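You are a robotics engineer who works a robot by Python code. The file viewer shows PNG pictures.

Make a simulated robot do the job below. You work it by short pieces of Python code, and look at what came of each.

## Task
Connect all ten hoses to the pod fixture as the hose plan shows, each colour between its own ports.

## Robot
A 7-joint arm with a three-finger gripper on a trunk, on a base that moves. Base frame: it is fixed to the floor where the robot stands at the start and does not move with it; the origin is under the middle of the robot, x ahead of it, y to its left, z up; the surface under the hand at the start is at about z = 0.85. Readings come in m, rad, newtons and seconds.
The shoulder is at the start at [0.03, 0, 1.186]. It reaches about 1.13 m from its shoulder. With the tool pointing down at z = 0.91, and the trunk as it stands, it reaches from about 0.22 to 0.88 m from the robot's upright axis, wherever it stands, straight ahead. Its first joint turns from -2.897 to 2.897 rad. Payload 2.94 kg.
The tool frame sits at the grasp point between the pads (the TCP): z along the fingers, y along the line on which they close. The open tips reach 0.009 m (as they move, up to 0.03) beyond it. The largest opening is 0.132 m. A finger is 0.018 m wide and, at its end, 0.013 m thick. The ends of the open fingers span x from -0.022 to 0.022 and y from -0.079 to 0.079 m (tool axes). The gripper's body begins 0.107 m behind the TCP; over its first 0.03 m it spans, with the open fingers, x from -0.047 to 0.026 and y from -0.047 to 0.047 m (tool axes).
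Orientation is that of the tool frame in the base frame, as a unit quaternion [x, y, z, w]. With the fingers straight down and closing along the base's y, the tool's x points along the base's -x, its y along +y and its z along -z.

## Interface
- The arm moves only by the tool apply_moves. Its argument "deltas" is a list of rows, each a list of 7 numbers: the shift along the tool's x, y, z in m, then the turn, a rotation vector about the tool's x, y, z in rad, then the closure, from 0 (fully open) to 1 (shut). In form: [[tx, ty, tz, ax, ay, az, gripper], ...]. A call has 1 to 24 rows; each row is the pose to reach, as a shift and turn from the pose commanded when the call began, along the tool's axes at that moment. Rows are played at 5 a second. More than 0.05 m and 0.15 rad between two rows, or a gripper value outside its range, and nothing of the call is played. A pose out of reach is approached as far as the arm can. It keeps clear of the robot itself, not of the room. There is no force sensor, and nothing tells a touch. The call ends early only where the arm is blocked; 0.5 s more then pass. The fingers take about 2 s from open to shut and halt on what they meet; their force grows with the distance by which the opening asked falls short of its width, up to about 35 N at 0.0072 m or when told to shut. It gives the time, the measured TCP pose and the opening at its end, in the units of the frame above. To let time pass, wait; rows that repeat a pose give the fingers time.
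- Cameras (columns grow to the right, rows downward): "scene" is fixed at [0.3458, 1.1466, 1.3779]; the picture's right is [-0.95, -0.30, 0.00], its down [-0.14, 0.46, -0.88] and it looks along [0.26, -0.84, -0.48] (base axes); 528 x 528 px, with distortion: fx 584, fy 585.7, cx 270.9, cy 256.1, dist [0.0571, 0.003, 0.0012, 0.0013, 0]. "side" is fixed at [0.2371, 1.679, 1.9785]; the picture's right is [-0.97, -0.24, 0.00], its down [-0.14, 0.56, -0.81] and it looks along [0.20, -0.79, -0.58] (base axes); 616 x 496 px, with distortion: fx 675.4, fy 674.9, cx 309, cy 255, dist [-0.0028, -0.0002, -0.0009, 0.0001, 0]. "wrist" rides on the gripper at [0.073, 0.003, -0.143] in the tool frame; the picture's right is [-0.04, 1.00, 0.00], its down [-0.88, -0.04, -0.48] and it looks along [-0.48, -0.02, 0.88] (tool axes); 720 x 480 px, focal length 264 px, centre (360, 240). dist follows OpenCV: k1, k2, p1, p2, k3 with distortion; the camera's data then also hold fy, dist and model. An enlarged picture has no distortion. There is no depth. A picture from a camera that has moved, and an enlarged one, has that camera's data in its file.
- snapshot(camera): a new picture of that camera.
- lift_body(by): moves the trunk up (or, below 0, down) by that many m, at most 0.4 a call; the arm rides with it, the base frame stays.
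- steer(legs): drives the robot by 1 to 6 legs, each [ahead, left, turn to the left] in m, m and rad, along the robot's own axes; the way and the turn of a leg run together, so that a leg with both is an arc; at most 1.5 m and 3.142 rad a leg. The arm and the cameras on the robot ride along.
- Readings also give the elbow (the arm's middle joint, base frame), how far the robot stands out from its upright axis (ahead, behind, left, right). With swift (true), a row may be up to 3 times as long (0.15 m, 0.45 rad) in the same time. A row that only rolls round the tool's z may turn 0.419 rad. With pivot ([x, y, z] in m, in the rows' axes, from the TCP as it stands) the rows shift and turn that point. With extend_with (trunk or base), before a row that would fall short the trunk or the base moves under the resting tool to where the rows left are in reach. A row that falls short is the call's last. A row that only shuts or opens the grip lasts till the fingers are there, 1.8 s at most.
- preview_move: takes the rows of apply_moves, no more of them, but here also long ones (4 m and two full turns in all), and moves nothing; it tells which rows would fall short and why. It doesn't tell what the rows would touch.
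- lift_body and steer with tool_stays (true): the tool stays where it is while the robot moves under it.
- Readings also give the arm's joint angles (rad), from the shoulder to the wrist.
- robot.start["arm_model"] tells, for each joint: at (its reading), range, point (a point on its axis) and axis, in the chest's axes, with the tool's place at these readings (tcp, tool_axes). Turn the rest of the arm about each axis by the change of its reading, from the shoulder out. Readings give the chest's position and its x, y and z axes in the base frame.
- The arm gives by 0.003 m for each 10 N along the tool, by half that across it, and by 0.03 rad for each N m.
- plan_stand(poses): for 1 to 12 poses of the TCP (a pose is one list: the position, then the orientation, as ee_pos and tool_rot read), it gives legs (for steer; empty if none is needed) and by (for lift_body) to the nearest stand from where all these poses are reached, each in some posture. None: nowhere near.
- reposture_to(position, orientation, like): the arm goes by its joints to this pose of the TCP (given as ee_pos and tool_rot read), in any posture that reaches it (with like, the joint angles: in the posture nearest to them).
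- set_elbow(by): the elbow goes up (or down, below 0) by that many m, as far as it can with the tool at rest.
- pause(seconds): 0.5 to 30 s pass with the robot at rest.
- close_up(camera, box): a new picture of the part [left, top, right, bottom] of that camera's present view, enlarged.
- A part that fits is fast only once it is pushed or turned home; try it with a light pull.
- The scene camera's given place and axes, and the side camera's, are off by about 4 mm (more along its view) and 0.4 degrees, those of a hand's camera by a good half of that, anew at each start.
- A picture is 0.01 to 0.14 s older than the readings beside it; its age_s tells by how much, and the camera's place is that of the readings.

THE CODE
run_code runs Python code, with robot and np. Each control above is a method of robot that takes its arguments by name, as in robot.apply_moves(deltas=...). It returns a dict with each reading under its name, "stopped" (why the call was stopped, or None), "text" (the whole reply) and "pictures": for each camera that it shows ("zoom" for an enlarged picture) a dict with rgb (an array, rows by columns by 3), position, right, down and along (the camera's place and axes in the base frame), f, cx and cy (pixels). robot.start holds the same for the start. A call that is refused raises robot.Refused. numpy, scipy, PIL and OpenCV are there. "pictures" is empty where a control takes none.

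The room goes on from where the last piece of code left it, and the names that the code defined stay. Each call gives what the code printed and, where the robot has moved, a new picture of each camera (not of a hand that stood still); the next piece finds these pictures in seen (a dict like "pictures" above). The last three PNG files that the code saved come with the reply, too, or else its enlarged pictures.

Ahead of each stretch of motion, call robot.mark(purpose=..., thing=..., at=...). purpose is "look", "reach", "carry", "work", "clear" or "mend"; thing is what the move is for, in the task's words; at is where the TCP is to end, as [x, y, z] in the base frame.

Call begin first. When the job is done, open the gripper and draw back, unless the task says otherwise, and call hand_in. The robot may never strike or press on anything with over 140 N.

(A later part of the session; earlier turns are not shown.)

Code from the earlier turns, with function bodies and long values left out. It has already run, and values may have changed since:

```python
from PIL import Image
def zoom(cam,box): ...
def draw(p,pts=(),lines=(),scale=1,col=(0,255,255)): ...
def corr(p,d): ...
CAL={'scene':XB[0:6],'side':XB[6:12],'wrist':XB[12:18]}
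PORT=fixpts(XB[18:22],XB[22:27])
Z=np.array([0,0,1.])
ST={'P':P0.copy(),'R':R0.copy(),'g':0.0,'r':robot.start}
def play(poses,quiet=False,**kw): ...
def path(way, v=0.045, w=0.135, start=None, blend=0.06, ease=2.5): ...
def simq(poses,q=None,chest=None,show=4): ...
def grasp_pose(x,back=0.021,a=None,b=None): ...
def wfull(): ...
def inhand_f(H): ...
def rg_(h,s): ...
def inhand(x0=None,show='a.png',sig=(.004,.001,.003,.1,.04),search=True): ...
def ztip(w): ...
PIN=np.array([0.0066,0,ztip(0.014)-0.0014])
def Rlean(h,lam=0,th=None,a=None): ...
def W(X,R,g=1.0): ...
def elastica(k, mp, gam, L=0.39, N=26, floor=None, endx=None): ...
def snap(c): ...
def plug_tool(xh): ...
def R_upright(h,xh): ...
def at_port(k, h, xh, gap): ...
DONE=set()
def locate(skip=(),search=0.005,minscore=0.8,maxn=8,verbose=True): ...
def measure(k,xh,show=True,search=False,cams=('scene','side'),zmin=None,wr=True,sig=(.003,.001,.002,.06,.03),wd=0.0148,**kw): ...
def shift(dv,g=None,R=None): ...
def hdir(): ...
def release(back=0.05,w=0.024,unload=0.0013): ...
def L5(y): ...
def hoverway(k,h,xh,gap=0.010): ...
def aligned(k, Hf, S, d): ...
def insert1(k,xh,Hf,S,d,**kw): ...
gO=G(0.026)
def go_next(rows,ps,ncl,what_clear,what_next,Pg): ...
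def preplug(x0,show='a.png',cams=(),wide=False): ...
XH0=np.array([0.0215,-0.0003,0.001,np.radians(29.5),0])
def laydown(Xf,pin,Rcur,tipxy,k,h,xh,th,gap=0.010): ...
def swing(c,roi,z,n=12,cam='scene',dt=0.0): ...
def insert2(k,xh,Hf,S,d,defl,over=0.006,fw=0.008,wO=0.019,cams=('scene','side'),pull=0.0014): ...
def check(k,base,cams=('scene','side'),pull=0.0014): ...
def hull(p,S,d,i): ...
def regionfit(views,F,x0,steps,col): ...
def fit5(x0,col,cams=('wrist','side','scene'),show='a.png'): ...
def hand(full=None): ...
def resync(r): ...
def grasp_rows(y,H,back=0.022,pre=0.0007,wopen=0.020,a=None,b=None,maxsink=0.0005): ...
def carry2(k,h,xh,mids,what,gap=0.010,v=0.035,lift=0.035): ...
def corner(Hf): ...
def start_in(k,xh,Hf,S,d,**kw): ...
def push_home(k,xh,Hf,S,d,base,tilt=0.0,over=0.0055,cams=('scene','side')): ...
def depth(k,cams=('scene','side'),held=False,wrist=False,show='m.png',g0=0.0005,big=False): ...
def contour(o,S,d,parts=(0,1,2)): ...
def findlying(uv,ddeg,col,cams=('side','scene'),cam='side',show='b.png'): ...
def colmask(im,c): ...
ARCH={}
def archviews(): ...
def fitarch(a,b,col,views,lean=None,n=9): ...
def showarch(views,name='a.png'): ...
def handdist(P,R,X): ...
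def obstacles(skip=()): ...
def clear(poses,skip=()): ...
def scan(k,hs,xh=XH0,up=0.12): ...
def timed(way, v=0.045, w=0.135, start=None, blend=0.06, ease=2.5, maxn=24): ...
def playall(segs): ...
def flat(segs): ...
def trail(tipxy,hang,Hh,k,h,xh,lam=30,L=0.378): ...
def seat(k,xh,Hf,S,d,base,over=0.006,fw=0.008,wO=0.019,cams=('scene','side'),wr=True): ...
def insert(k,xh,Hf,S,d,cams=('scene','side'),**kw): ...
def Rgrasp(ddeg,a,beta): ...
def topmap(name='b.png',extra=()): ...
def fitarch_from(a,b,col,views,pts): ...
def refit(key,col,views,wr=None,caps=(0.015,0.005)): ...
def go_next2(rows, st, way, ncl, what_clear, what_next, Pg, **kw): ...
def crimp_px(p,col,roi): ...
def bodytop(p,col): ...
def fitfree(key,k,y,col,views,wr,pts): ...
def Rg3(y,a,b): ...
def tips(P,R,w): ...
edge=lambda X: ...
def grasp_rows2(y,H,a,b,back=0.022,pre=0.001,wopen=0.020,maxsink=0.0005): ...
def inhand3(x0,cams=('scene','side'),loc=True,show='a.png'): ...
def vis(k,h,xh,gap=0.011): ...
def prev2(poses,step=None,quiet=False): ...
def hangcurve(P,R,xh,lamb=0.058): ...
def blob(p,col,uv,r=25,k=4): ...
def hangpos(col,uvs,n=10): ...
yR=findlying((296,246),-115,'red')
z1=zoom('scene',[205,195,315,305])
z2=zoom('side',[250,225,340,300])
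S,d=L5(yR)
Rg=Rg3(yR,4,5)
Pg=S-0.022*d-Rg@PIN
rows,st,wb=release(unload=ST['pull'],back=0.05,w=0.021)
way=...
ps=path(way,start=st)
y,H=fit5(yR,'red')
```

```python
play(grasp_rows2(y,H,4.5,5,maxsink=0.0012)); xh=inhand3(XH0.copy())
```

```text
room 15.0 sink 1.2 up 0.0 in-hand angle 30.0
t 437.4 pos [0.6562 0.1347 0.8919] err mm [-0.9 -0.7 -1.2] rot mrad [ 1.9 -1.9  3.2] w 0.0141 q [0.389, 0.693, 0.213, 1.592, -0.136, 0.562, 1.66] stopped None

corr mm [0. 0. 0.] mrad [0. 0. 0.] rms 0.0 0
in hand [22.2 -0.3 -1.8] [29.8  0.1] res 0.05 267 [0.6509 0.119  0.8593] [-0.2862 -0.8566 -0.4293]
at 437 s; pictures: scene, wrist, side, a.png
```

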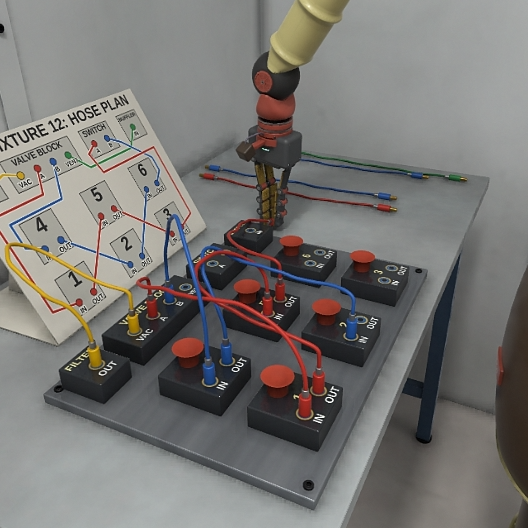

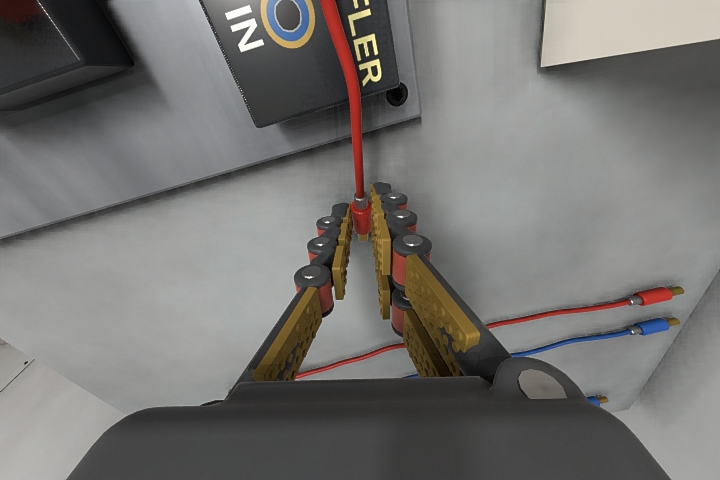

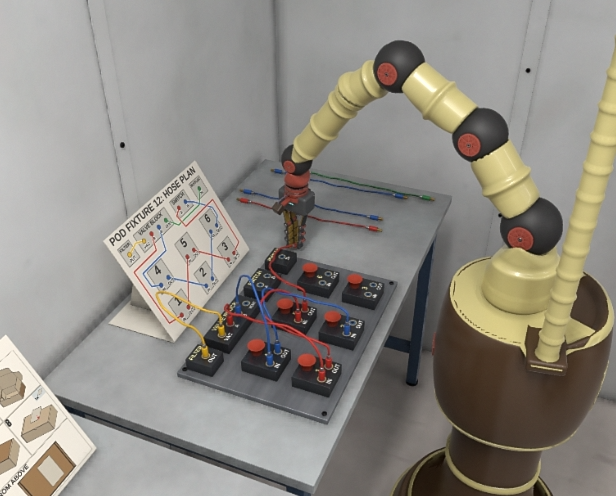

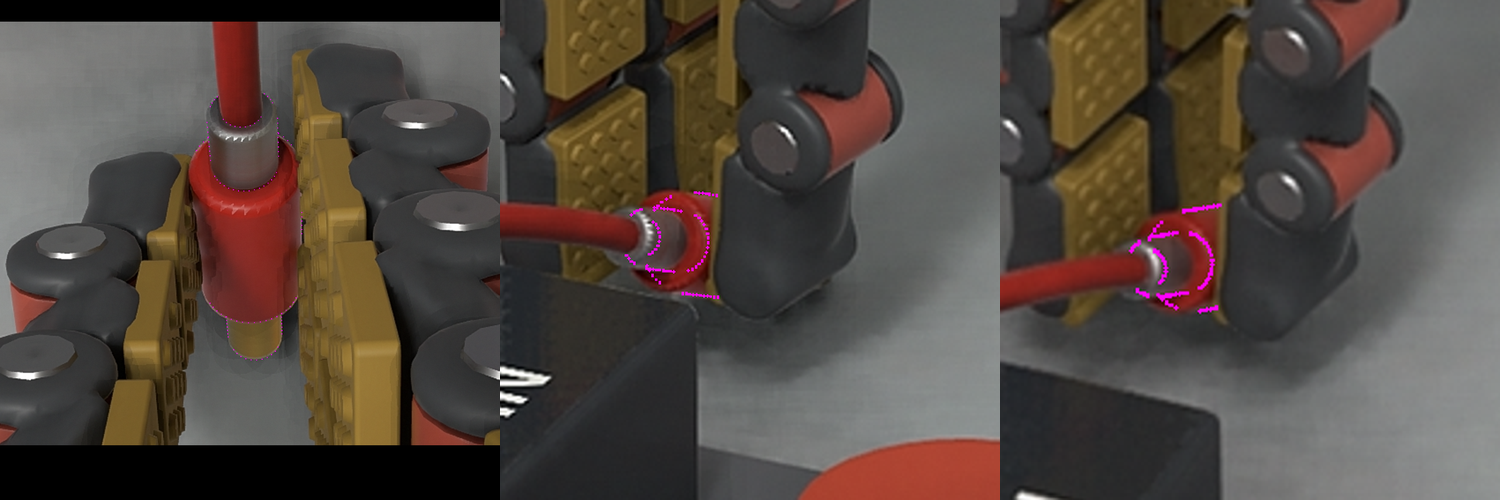

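```python
a=np.degrees(xh[3]); k='3I'; h=46
mids=[W((0.625,0.14,0.985),Rlean(70,60,a=a)),W((0.495,0.18,1.07),Rlean(64,48,a=a)),W((0.40,0.28,1.11),Rlean(52,34,70,a=a)),W((0.398,0.352,1.07),Rlean(46,20,110,a=a))]
way=[shift([0,0,0.035])]+mids+hoverway(k,h,xh)
for w_ in way: print(np.round(np.linalg.norm(w_[0]+w_[1]@PIN-PORT['5O']-Z*0.0365),3),'wrist',w_[0]-0.27*w_[1][:,2])
ps=path(way,blend=0.04,v=0.035); print(len(ps)); simq(ps,show=3); prev2(ps); print(clear(ps))
```

```text
0.324 wrist [0.6447 0.1624 1.1965]
0.315 wrist [0.6224 0.1329 1.2808]
0.301 wrist [0.4648 0.1181 1.3578]
0.284 wrist [0.2815 0.1892 1.3655]
0.225 wrist [0.1985 0.2169 1.2419]
0.174 wrist [0.2339 0.1579 1.1144]
0.17 wrist [0.2339 0.1579 1.0844]
22
0 [0.657  0.1354 0.9   ] [ 0.39  0.69  0.21  1.59 -0.14  0.58  1.67] 
3 [0.6335 0.1343 0.9847] [ 0.43  0.57  0.16  1.63 -0.03  0.75  1.52] 
6 [0.5608 0.1503 1.0496] [0.51 0.37 0.15 1.81 0.14 0.82 1.36] 
9 [0.4777 0.1813 1.0979] [0.62 0.14 0.16 2.03 0.33 0.85 1.19] 
12 [0.4053 0.25   1.1232] [ 0.73 -0.15  0.2   2.33  0.65  0.8   0.93] 
15 [0.3814 0.3159 1.0952] [ 0.88 -0.27  0.4   2.5   1.21  0.88  0.28] 
18 [0.391  0.3296 1.0114] [0.94 0.04 0.66 2.33 1.38 1.02 0.02] 
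21 [0.3964 0.3266 0.9501] [ 0.95  0.24  0.75  2.18  1.41  1.05 -0.03] 
every row is in reach
{'cups': 6}
at 437 s; pictures: scene, wrist, side
```

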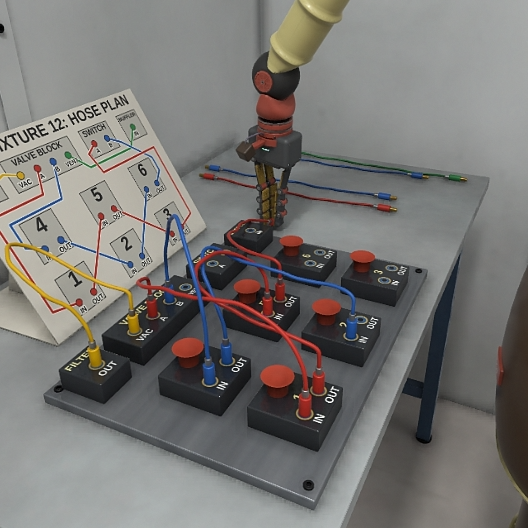

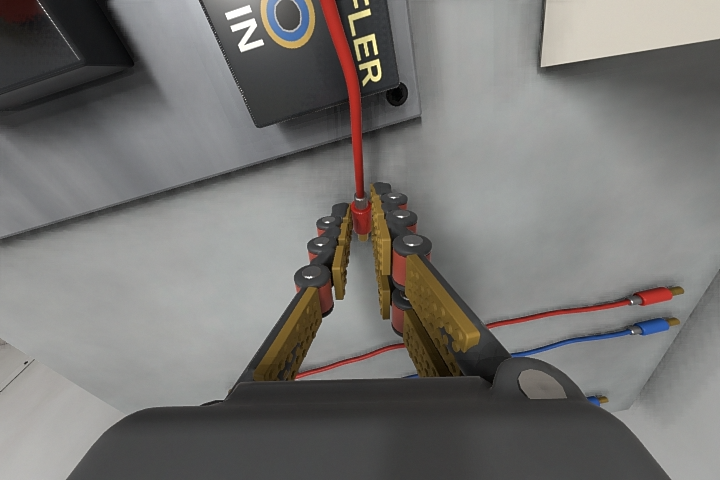

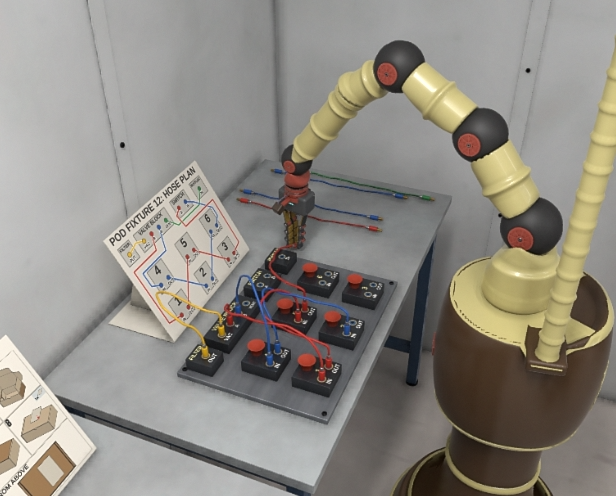

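```python
mids[2]=W((0.41,0.28,1.10),Rlean(53,36,65,a=a)); mids[3]=W((0.405,0.35,1.06),Rlean(47,24,90,a=a))
ps=path([shift([0,0,0.035])]+mids+hoverway(k,h,xh),blend=0.04,v=0.035); assert 'every row' in prev2(ps)
robot.mark(purpose='carry',thing='red hose to pod 3 IN',at=[float(v) for v in ps[-1][0]])
play(ps); xh,Hf,S,d=measure(k,xh)
```

```text
every row is in reach
t 442.8 pos [0.3979 0.3274 0.9477] err mm [ 1.5  0.8 -2.4] rot mrad [ 1.7  4.3 -4.3] w 0.0141 q [0.942, 0.173, 0.81, 2.143, 1.388, 1.052, 0.023] stopped None
3I [-0.5  0.9] 0.73; 3O [0.1 0.3] 0.19; 2O [-0.1  0.5] 0.96; 6I [-0.6  0.6] 0.96; 6O [-0.8  0.6] 0.95; SB [ 0.2 -0. ] 0.96; M [-0.3 -0.2] 0.96; SA [0.4 0. ] 0.96; VENT [ 0.7 -0.2] 0.63; 
corr mm [ 0.7 -1.3  0.4] mrad [1.  2.7 4.9] rms 0.41 7
in hand [21.5 -0.3 -2.3] [30.   0.3] res 0.03 405 | tip-port mm [ 0.68 -1.48  8.7 ] tilt deg [-0.2  0.1]
at 443 s; pictures: scene, wrist, side, m.png
```

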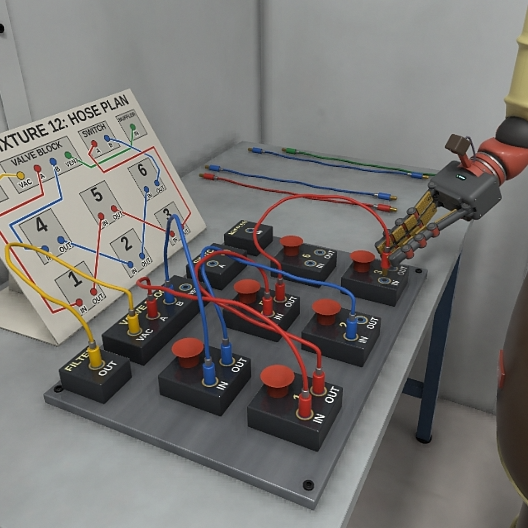

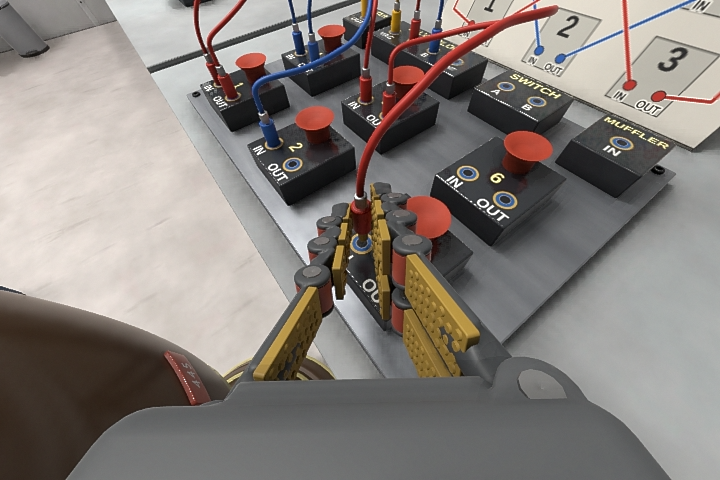

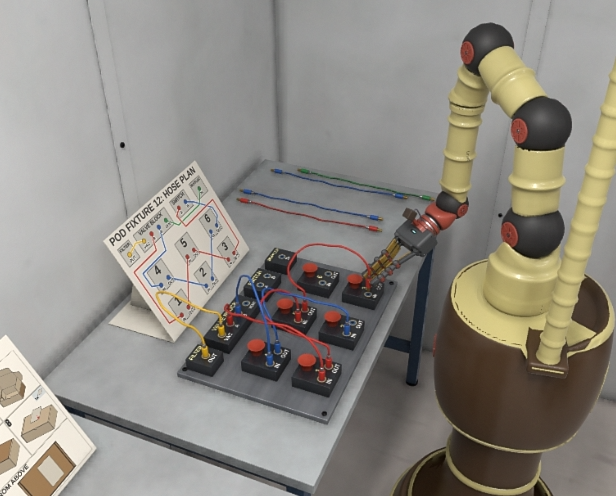

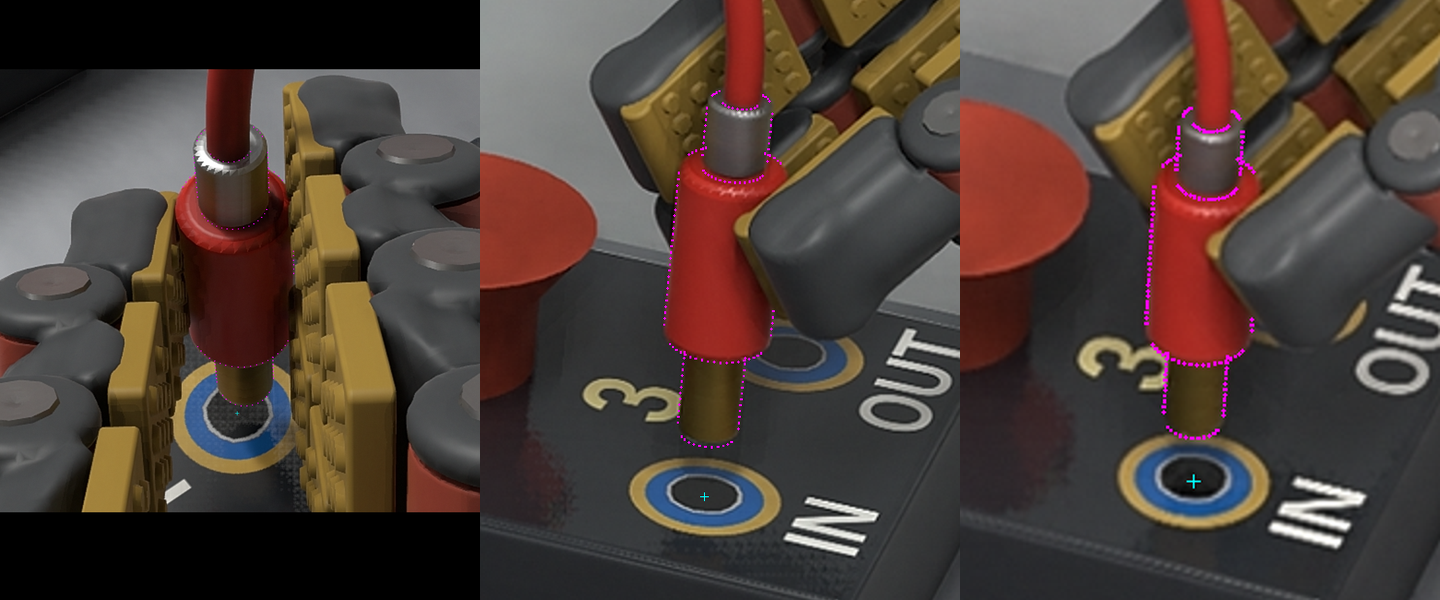

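```python
insert('3I',xh,Hf,S,d,fw=0.005)
```

```text
t 444.2 pos [0.3969 0.3282 0.9347] err mm [ 1.4  0.1 -1.2] rot mrad [ 4.5 -4.4 -2. ] w 0.0141 q [0.948, 0.204, 0.841, 2.115, 1.403, 1.056, -0.023] stopped None

corr mm [ 0.8 -0.4 -0. ] mrad [0.9 2.7 4.4] rms 0.37 6
in hand [21.5 -0.3 -2.4] [30.1  0.4] res 0.00 337 | tip-port mm [ 0.01 -0.25 -4.49] tilt deg [0.6 0.3]
corner minus shoulder mm -4.5

corr mm [ 1.3 -0.2 -0.4] mrad [1.7 3.5 3.3] rms 0.38 6
in hand [21.5 -0.3 -2.4] [30.   0.5] res 0.00 310 | tip-port mm [ 0.05 -0.39 -8.82] tilt deg [0.6 0.1]
stage 1: arm gives 1.7 mm, corner 1.5 mm
t 448.3 pos [0.4006 0.3317 0.9307] err mm [ 1.6 -0.   3. ] rot mrad [ 8.9 -8.5  2. ] w 0.0141 q [0.932, 0.215, 0.85, 2.101, 1.421, 1.059, -0.03] stopped None

corr mm [ 0.8 -0.9  1. ] mrad [0.8 3.8 3.3] rms 0.38 7
3I shoulder gap mm -0.34 at [-0.1 -0. ] tilt [0.3 0.6] res 0.01 159
pressed: arm gives 5.8 mm, finger corner 2.6 mm
t 449.0 pos [0.4011 0.332  0.931 ] err mm [ 2.1  0.3 -4. ] rot mrad [ 0.1  3.4 -0.2] w 0.0141 q [0.929, 0.202, 0.845, 2.112, 1.422, 1.049, -0.023] stopped None

corr mm [ 0.7 -0.7  0.7] mrad [3.7 0.5 4.7] rms 0.41 7
3I shoulder gap mm -0.36 at [-0.1 -0.1] tilt [-0.4  0.2] res 0.01 160
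pulled: arm gives 1.4 mm, hand rose 0.2 mm
at 449 s; pictures: scene, wrist, side, m.png
```

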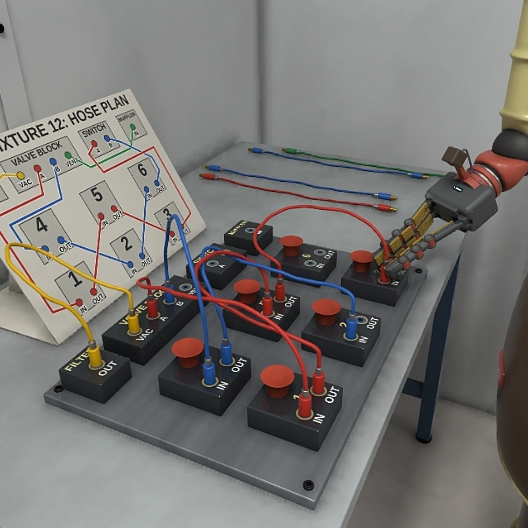

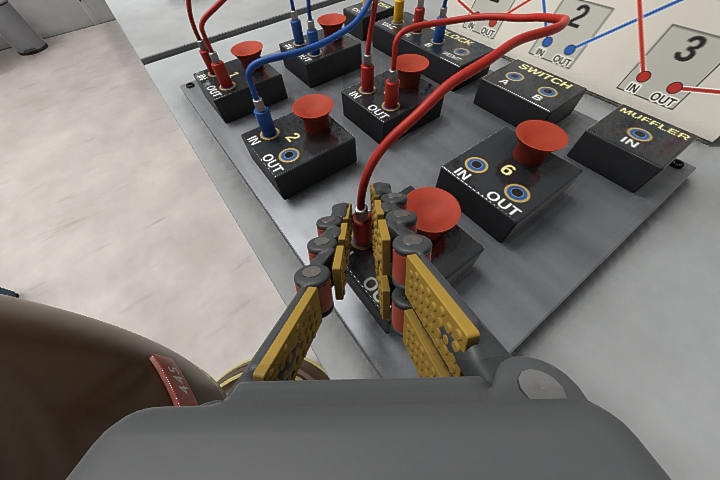

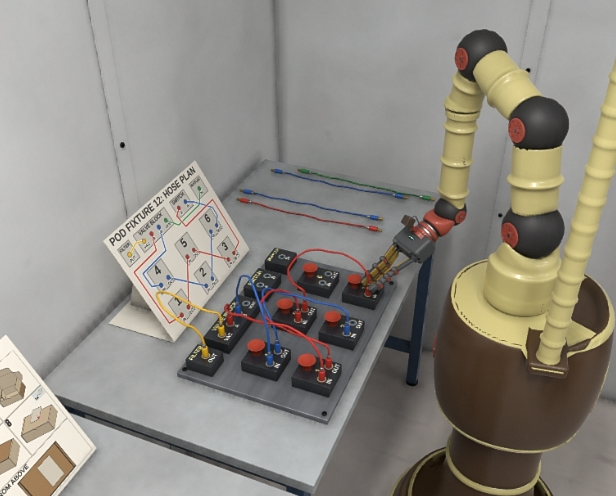

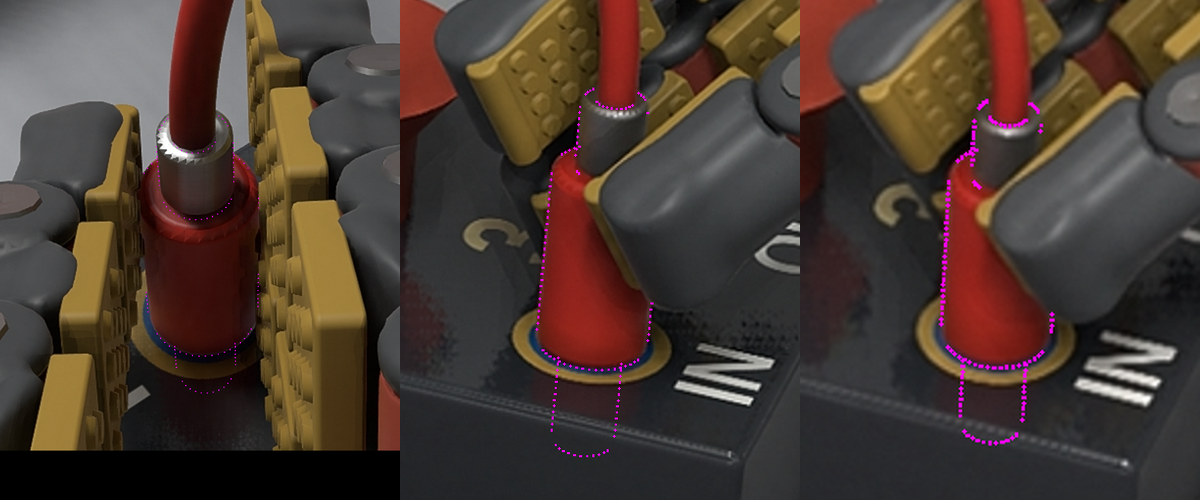

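```python
DONE.add('3I')
def archviews():
    return [corr(zoom('scene',[110,140,440,470]),CAL['scene']),corr(zoom('side',[200,200,410,370]),CAL['side'])]
V_=archviews(); f,H=wfull()
fitarch_from('5O','3I','red',V_,[(0.57,0.42,0.98),(0.585,0.36,0.99),(0.54,0.30,1.01),(0.47,0.30,1.01),(0.42,0.335,0.98)])
refit('5O-3I','red',V_,f,caps=(0.03,0.015,0.005)); print(ARCH['5O-3I'][::4])
showarch(V_); draw(f,lines=list(ARCH.values()),scale=2,col=(0,255,0)).crop((300,0,1300,600)).save('c.png'); topmap()
scan('2O',[-20,0,20,35,50,65]); scan('6I',[30,45,60,75,90,110,130,150,180]); scan('VENT',[30,45,60,75,90,105])
```

```text
5O 3I cost 123 top [0.4774 0.3344 1.0007] xmax [0.5847 0.3574 0.9971]
5O-3I cost 107 top [0.5809 0.379  0.9987]
[[0.5527 0.4426 0.9335]
 [0.5527 0.4361 0.9575]
 [0.5577 0.42   0.9799]
 [0.5708 0.3982 0.9949]
 [0.5834 0.3722 0.9982]
 [0.5872 0.3456 0.9921]
 [0.5775 0.3266 0.989 ]
 [0.5563 0.3186 0.9925]
 [0.5319 0.3193 0.9962]
 [0.5081 0.324  0.9977]
 [0.4845 0.3278 0.9977]
 [0.4616 0.3315 0.9946]
 [0.4403 0.3373 0.9862]
 [0.4235 0.3427 0.9714]
 [0.4136 0.3446 0.9507]]
2O -20 seat {'plug2I': 8, '4O-2I': 12, 'cups': 17} | from above {'4O-2I': 6, 'plug2I': 8, 'cups': 17}
2O 0 seat {'plug2I': 9, '4O-2I': 14, 'cups': 23} | from above {'4O-2I': 7, 'plug2I': 9, 'cups': 23}
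2O 20 seat {'plug2I': 8, '4O-2I': 14, 'cups': 25} | from above {'plug2I': 8, '4O-2I': 13, 'cups': 25}
2O 35 seat {'plug2I': 14, '4O-2I': 19, 'cups': 22, 'plug3I': 34} | from above {'plug2I': 14, '4O-2I': 19, 'cups': 22, 'plug3I': 34}
2O 50 seat {'plug3I': 12, '5O-3I': 16, 'cups': 17, 'plug2I': 20, '4O-2I': 26} | from above {'plug3I': 12, '5O-3I': 16, 'cups': 17, 'plug2I': 20, '4O-2I': 23}
2O 65 seat {'5O-3I': 0, 'plug3I': 10, 'cups': 11, 'plug2I': 24, '4O-2I': 30} | from above {'5O-3I': 0, 'plug3I': 10, 'cups': 11, '4O-2I': 23, 'plug2I': 24}
6I 30 seat {'cups': 0, '5O-3I': 11, 'plug3I': 27} | from above {'5O-3I': 0, 'cups': 0, 'plug3I': 27}
6I 45 seat {'cups': 6, '5O-3I': 27} | from above {'5O-3I': 0, 'cups': 6}
6I 60 seat {'cups': 3, '5O-3I': 38} | from above {'5O-3I': 0, 'cups': 3}
6I 75 seat {'cups': 0} | from above {'5O-3I': 0, 'cups': 0}
6I 90 seat {'cups': 0} | from above {'5O-3I': 0, 'cups': 0}
6I 110 seat {'cups': 0, '5O-3I': 37} | from above {'5O-3I': 0, 'cups': 0}
6I 130 seat {'cups': 0, '5O-3I': 31} | from above {'5O-3I': 0, 'cups': 0}
6I 150 seat {'cups': 0, '5O-3I': 25} | from above {'5O-3I': 0, 'cups': 0}
6I 180 seat {'cups': 0, '5O-3I': 20} | from above {'5O-3I': 0, 'cups': 0}
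VENT 30 seat {'5O-3I': 0, 'cups': 5, 'plugVB': 12, 'VB-4I': 17, 'plug5O': 27} | from above {'5O-3I': 0, 'cups': 5, 'plugVB': 12, 'VB-4I': 17, 'plug5O': 27}
VENT 45 seat {'5O-3I': 0, 'cups': 13, 'plugVB': 18, 'VB-4I': 24} | from above {'5O-3I': 0, 'cups': 13, 'plugVB': 18, 'VB-4I': 24}
VENT 60 seat {'5O-3I': 0, 'plugVB': 23, 'VB-4I': 29, 'cups': 34} | from above {'5O-3I': 0, 'plugVB': 23, 'VB-4I': 29, 'cups': 34}
VENT 75 seat {'plugVB': 26, 'VB-4I': 32, '5O-3I': 35} | from above {'plugVB': 26, 'VB-4I': 32, '5O-3I': 35}
VENT 90 seat {'plugVB': 26, 'VB-4I': 32} | from above {'plugVB': 26, 'VB-4I': 32}
VENT 105 seat {'plugVB': 23, 'VB-4I': 29} | from above {'plugVB': 23, 'VB-4I': 29}
at 449 s; pictures: a.png, c.png, b.png
```

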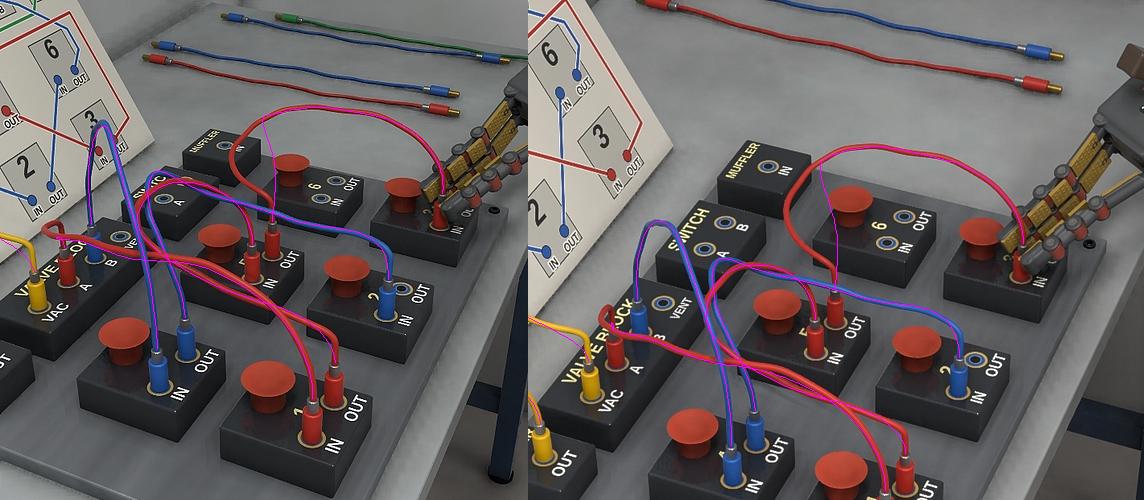

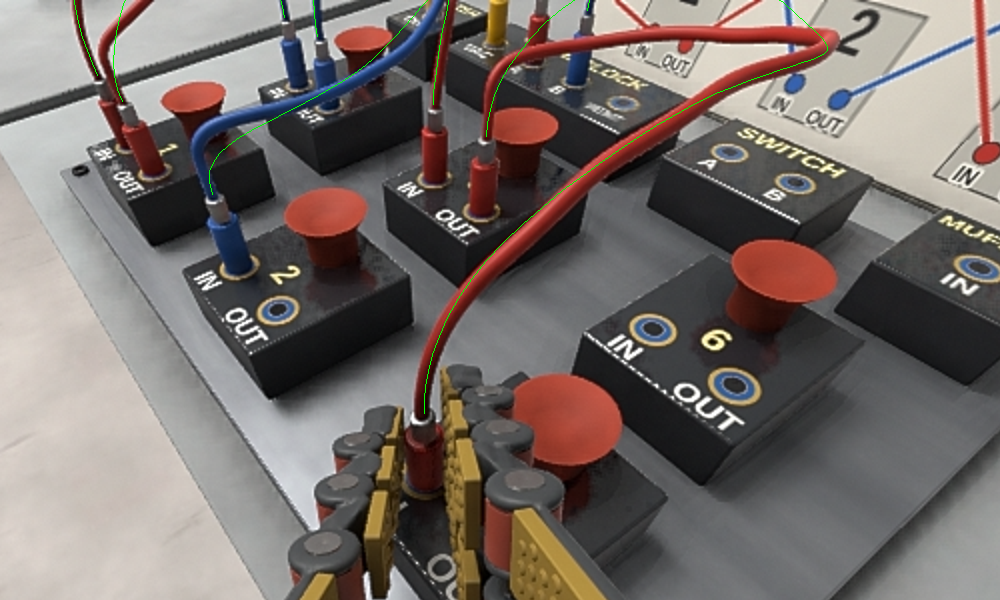

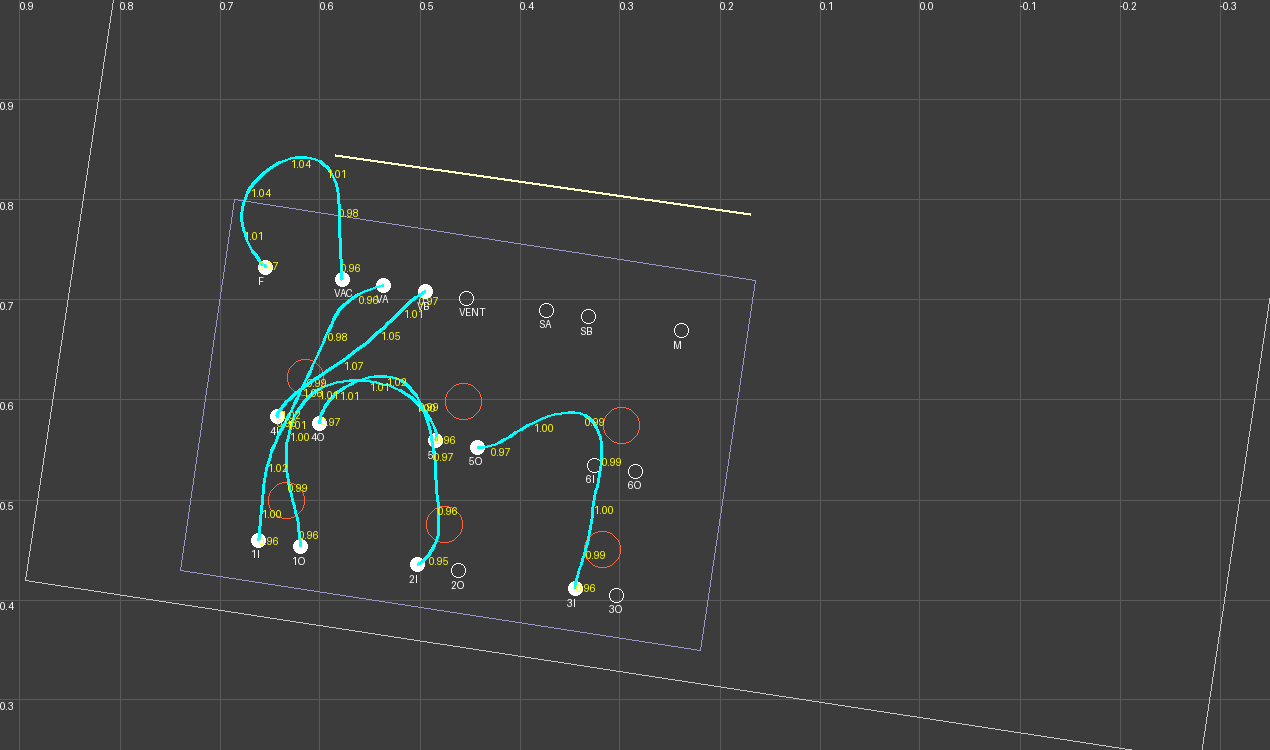

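```python
fitarch_from('5O','3I','red',V_,[(0.565,0.43,0.965),(0.61,0.385,0.962),(0.61,0.325,0.99),(0.52,0.32,1.0),(0.43,0.34,0.985)])
refit('5O-3I','red',V_,f,caps=(0.015,0.005)); print(ARCH['5O-3I'][::4])
showarch(V_); draw(f,lines=list(ARCH.values()),scale=2,col=(0,255,0)).crop((300,0,1300,600)).save('c.png')
scan('6I',[30,45,60]); scan('VENT',[45,60,75,90,105]); scan('SA',[30,45,60,75,90]); scan('SB',[30,45,60,75,90]); scan('6O',[30,45,60,75,90,110]); scan('3O',[20,45,70,90])
```

```text
5O 3I cost 31 top [0.5106 0.321  0.9964] xmax [0.6111 0.3772 0.9703]
5O-3I cost 31 top [0.4986 0.3244 0.998 ]
[[0.5527 0.4426 0.9335]
 [0.5615 0.4397 0.9531]
 [0.5807 0.4295 0.9638]
 [0.5999 0.4114 0.9657]
 [0.6102 0.3881 0.9679]
 [0.6077 0.3632 0.9751]
 [0.5951 0.3409 0.9833]
 [0.5756 0.3252 0.9899]
 [0.5515 0.3196 0.9944]
 [0.5251 0.3213 0.9969]
 [0.4986 0.3244 0.998 ]
 [0.4729 0.3281 0.9961]
 [0.4485 0.3339 0.989 ]
 [0.428  0.3399 0.9742]
 [0.4147 0.3438 0.9515]]
6I 30 seat {'cups': 0, '5O-3I': 10, 'plug3I': 27} | from above {'5O-3I': 0, 'cups': 0, 'plug3I': 27}
6I 45 seat {'cups': 6, '5O-3I': 26} | from above {'5O-3I': 0, 'cups': 6}
6I 60 seat {'cups': 3, '5O-3I': 37} | from above {'5O-3I': 0, 'cups': 3}
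VENT 45 seat {'5O-3I': 0, 'cups': 13, 'plugVB': 18, 'VB-4I': 24} | from above {'5O-3I': 0, 'cups': 13, 'plugVB': 18, 'VB-4I': 24}
VENT 60 seat {'5O-3I': 0, 'plugVB': 23, 'VB-4I': 29, 'cups': 34} | from above {'5O-3I': 0, 'plugVB': 23, 'VB-4I': 29, 'cups': 34}
VENT 75 seat {'5O-3I': 21, 'plugVB': 26, 'VB-4I': 32} | from above {'5O-3I': 21, 'plugVB': 26, 'VB-4I': 32}
VENT 90 seat {'plugVB': 26, 'VB-4I': 32} | from above {'plugVB': 26, 'VB-4I': 32}
VENT 105 seat {'plugVB': 23, 'VB-4I': 29} | from above {'plugVB': 23, 'VB-4I': 29}
SA 30 seat {'5O-3I': 0, 'cups': 18} | from above {'5O-3I': 0, 'cups': 18}
SA 45 seat {'5O-3I': 0, 'cups': 19} | from above {'5O-3I': 0, 'cups': 19}
SA 60 seat {'5O-3I': 20, 'cups': 24} | from above {'5O-3I': 20, 'cups': 24}
SA 75 seat {'cups': 34, '5O-3I': 36} | from above {'cups': 34, '5O-3I': 35}
SA 90 seat {} | from above {}
SB 30 seat {'5O-3I': 3, 'cups': 14} | from above {'5O-3I': 3, 'cups': 14}
SB 45 seat {'cups': 12, '5O-3I': 25} | from above {'cups': 12, '5O-3I': 23}
SB 60 seat {'cups': 18} | from above {'cups': 18, '5O-3I': 38}
SB 75 seat {'cups': 36} | from above {'cups': 36}
SB 90 seat {} | from above {}
6O 30 seat {'cups': 16} | from above {'5O-3I': 10, 'cups': 16}
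6O 45 seat {'cups': 19} | from above {'5O-3I': 13, 'cups': 19}
6O 60 seat {'cups': 13} | from above {'cups': 13, '5O-3I': 17}
6O 75 seat {'cups': 8} | from above {'cups': 8, '5O-3I': 23}
6O 90 seat {'cups': 5} | from above {'cups': 5, '5O-3I': 25}
6O 110 seat {'cups': 4} | from above {'cups': 4, '5O-3I': 17}
3O 20 seat {'plug3I': 8, '5O-3I': 14, 'cups': 25} | from above {'plug3I': 8, '5O-3I': 14, 'cups': 25}
3O 45 seat {'plug3I': 18, 'cups': 19, '5O-3I': 24} | from above {'plug3I': 18, 'cups': 19, '5O-3I': 24}
3O 70 seat {'cups': 10, 'plug3I': 25, '5O-3I': 31} | from above {'cups': 10, 'plug3I': 25, '5O-3I': 31}
3O 90 seat {'cups': 5, 'plug3I': 26, '5O-3I': 32} | from above {'cups': 5, '5O-3I': 26, 'plug3I': 26}
at 449 s; pictures: a.png, c.png
```

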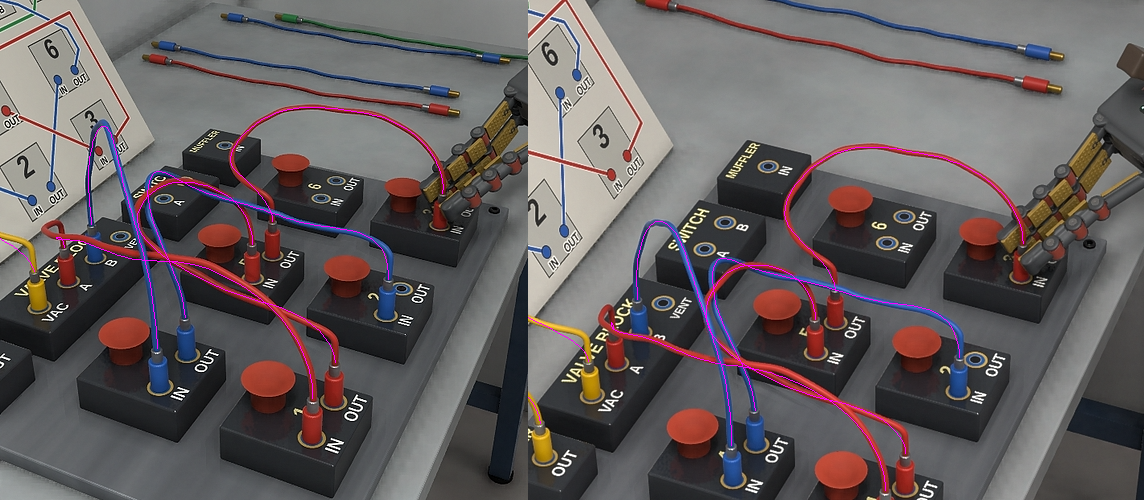

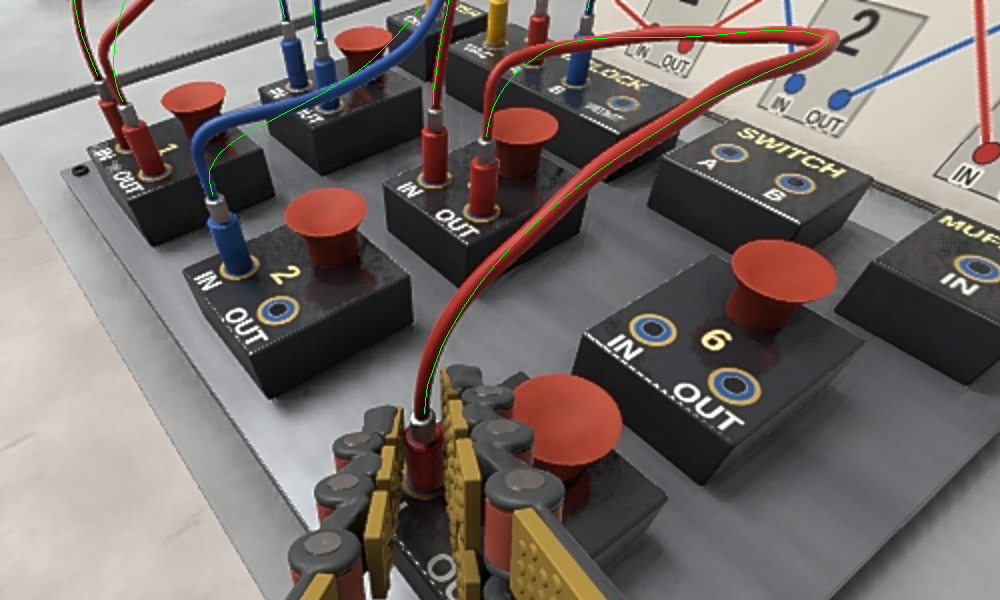

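```python
pb=snap('side'); ax=np.array([0.005,0.405])
circ=lambda r,z:np.array([[ax[0]+r*np.cos(t),ax[1]+r*np.sin(t),z] for t in np.linspace(0,2*np.pi,40)])
draw(pb,lines=[circ(0.19,0.98),circ(0.22,0.85),circ(0.09,1.08)],scale=2).crop((700,300,1232,992)).save('a.png')
for h_ in(35,45,50):
    P,R,_=at_port('2O',h_,XH0,-0.0145); w_=P-0.27*R[:,2]; print(h_,'wrist',w_,np.linalg.norm(w_[:2]-ax), 'trunk',min(handdist(P,R,np.r_[circ(0.19,0.98),circ(0.21,0.93),circ(0.22,0.85),circ(0.09,1.1)])),clear([(P,R,1)]))
    prev2(path([(P+Z*0.1,R,1),(P,R,1)]))
yR=findlying((374,217),171,'blue')
```

```text
35 wrist [0.2148 0.311  1.0588] 0.22992824993941668 trunk 0.025954556078036095 {'plug2I': 14, '4O-2I': 19, 'cups': 22, 'plug3I': 34}
every row is in reach
45 wrist [0.2442 0.2761 1.0588] 0.2717308035663481 trunk 0.04810222313830961 {'plug2I': 18, 'plug3I': 19, 'cups': 19, '4O-2I': 24, '5O-3I': 24}
every row is in reach
50 wrist [0.2611 0.2607 1.0588] 0.29392932366495844 trunk 0.06565444598142771 {'plug3I': 12, '5O-3I': 16, 'cups': 17, 'plug2I': 20, '4O-2I': 26}
every row is in reach
plug [ 0.4647 -0.0816] 177.8 table dz -0.3 mm, incline 2.9 deg res 0.00 355
at 449 s; pictures: scene, wrist, side, a.png, b.png
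```

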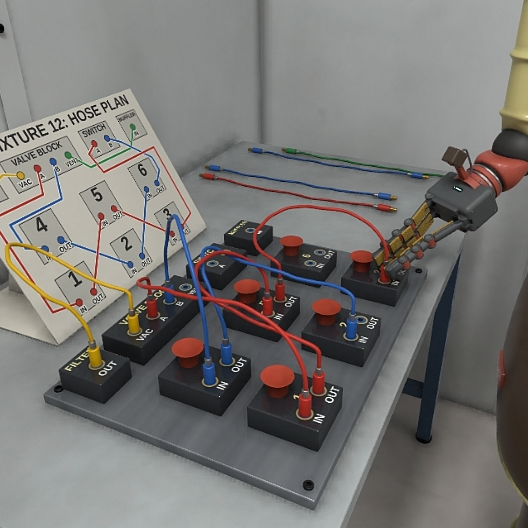

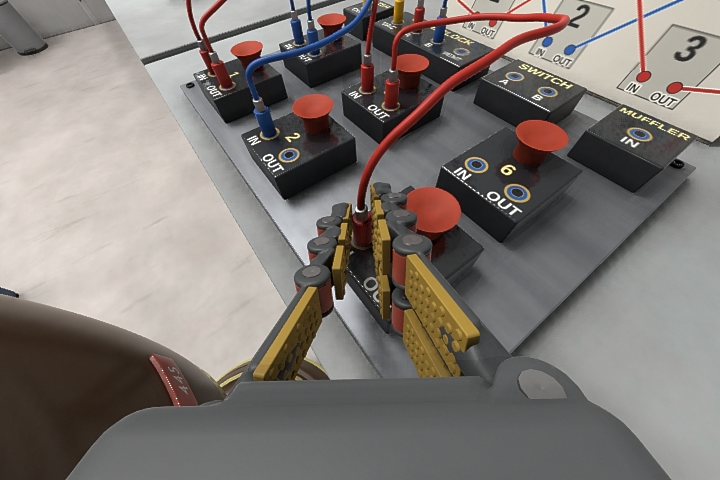

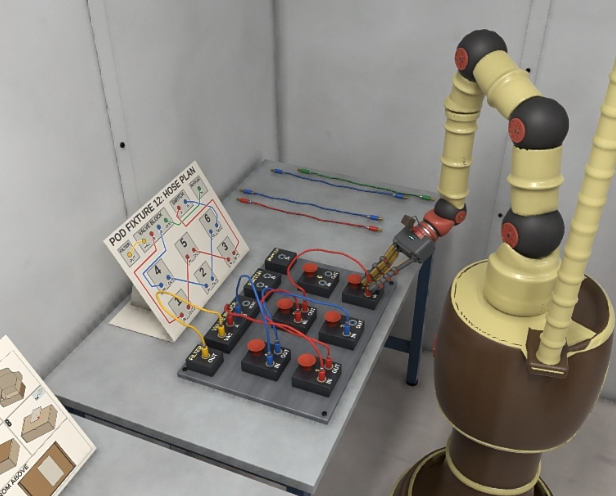

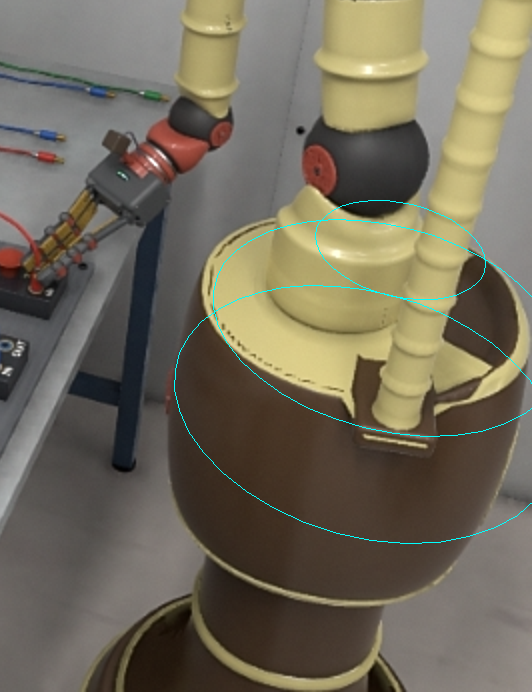

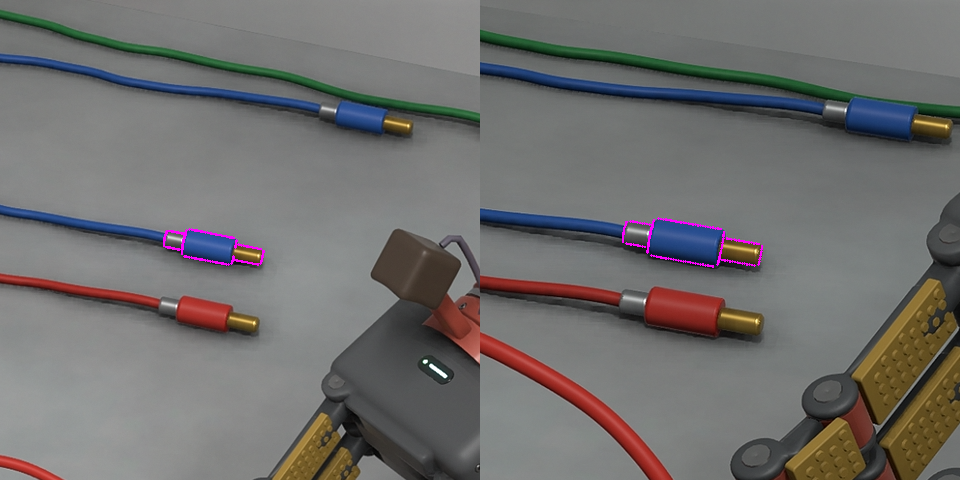

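```python
Pg,Rg=grasp_pose(yR[:3],0.022)
rows,st,wb=release(unload=ST['pull'],back=0.05,w=0.020)
way=[wb,W((0.39,0.23,1.01),Rlean(38,28),gO),W((0.46,0.05,1.03),Rlean(14,72),gO),(Pg-0.11*Rg[:,2],Rg,gO),(Pg-0.04*Rg[:,2],Rg,gO)]
ps=path(way,start=st); print(len(ps)); simq(ps,show=3); t=prev2(ps+[(Pg,Rg,1)]); print(clear(ps[2:],skip=('3I',)))
```

```text
20
0 [0.3941 0.3266 0.9383] [ 0.95  0.2   0.84  2.12  1.4   1.05 -0.01] 
3 [0.3711 0.268  0.9885] [1.03 0.04 0.64 2.24 1.19 0.92 0.29] 
6 [0.3822 0.2037 1.0305] [ 0.89 -0.02  0.37  2.28  0.84  0.69  0.92] 
9 [0.419  0.1296 1.0433] [0.74 0.16 0.18 2.12 0.26 0.67 1.77] 
12 [0.457  0.0551 1.053 ] [ 0.64  0.39  0.1   1.84 -0.18  0.93  2.36] 
15 [ 0.514  -0.0249  0.9988] [ 0.59  0.74  0.06  1.47 -0.41  1.18  2.76] 
18 [ 0.5058 -0.0673  0.9229] [ 0.62  0.93  0.08  1.33 -0.5   1.2   2.9 ] 
19 [ 0.5015 -0.0689  0.9157] [ 0.63  0.93  0.08  1.34 -0.5   1.18  2.9 ] 
every row is in reach
{'5O-3I': 38}
at 449 s; pictures: scene, wrist, side
```

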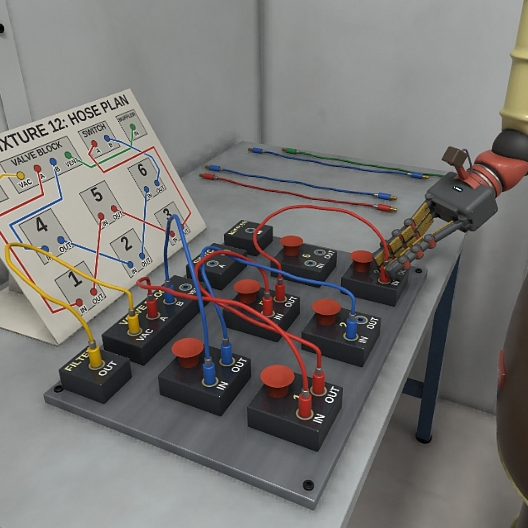

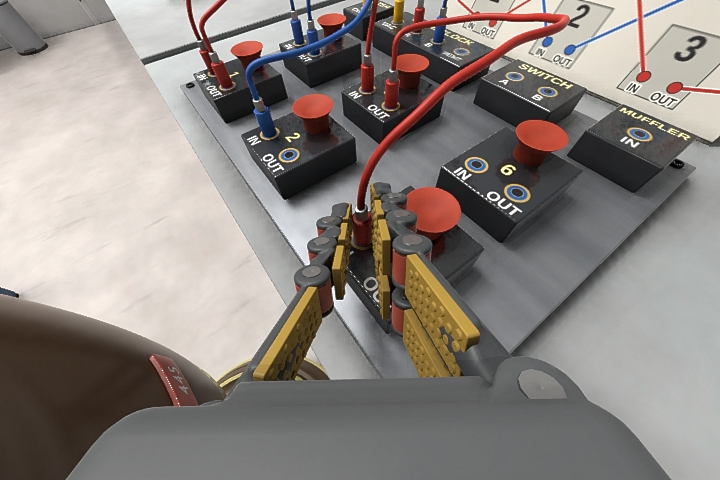

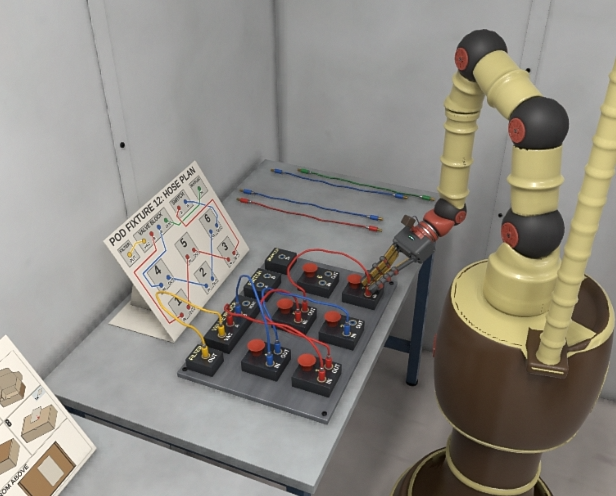

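```python
go_next2(rows,st,way,1,'red hose at pod 3 IN','blue hose',Pg,w=0.125)
y,H=fit5(yR,'blue',cams=('wrist','side'))
```

```text
t 451.2 pos [0.3699 0.3007 0.9612] err mm [ 1.1  0.2 -1.2] rot mrad [-0.6  5.   0.2] w 0.02 q [1.068, 0.162, 0.771, 2.157, 1.244, 1.066, 0.056] stopped None
t 455.7 pos [ 0.5024 -0.0689  0.9147] err mm [ 0.9 -0.  -1. ] rot mrad [-1.4  1.6 -2.9] w 0.0255 q [0.632, 0.885, 0.143, 1.325, -0.503, 1.176, 2.906] stopped None
plug [ 0.4622 -0.081 ] 172.2 table dz 1.1 mm, incline -0.1 deg res 0.07 160
at 456 s; pictures: scene, wrist, side, a.png
```

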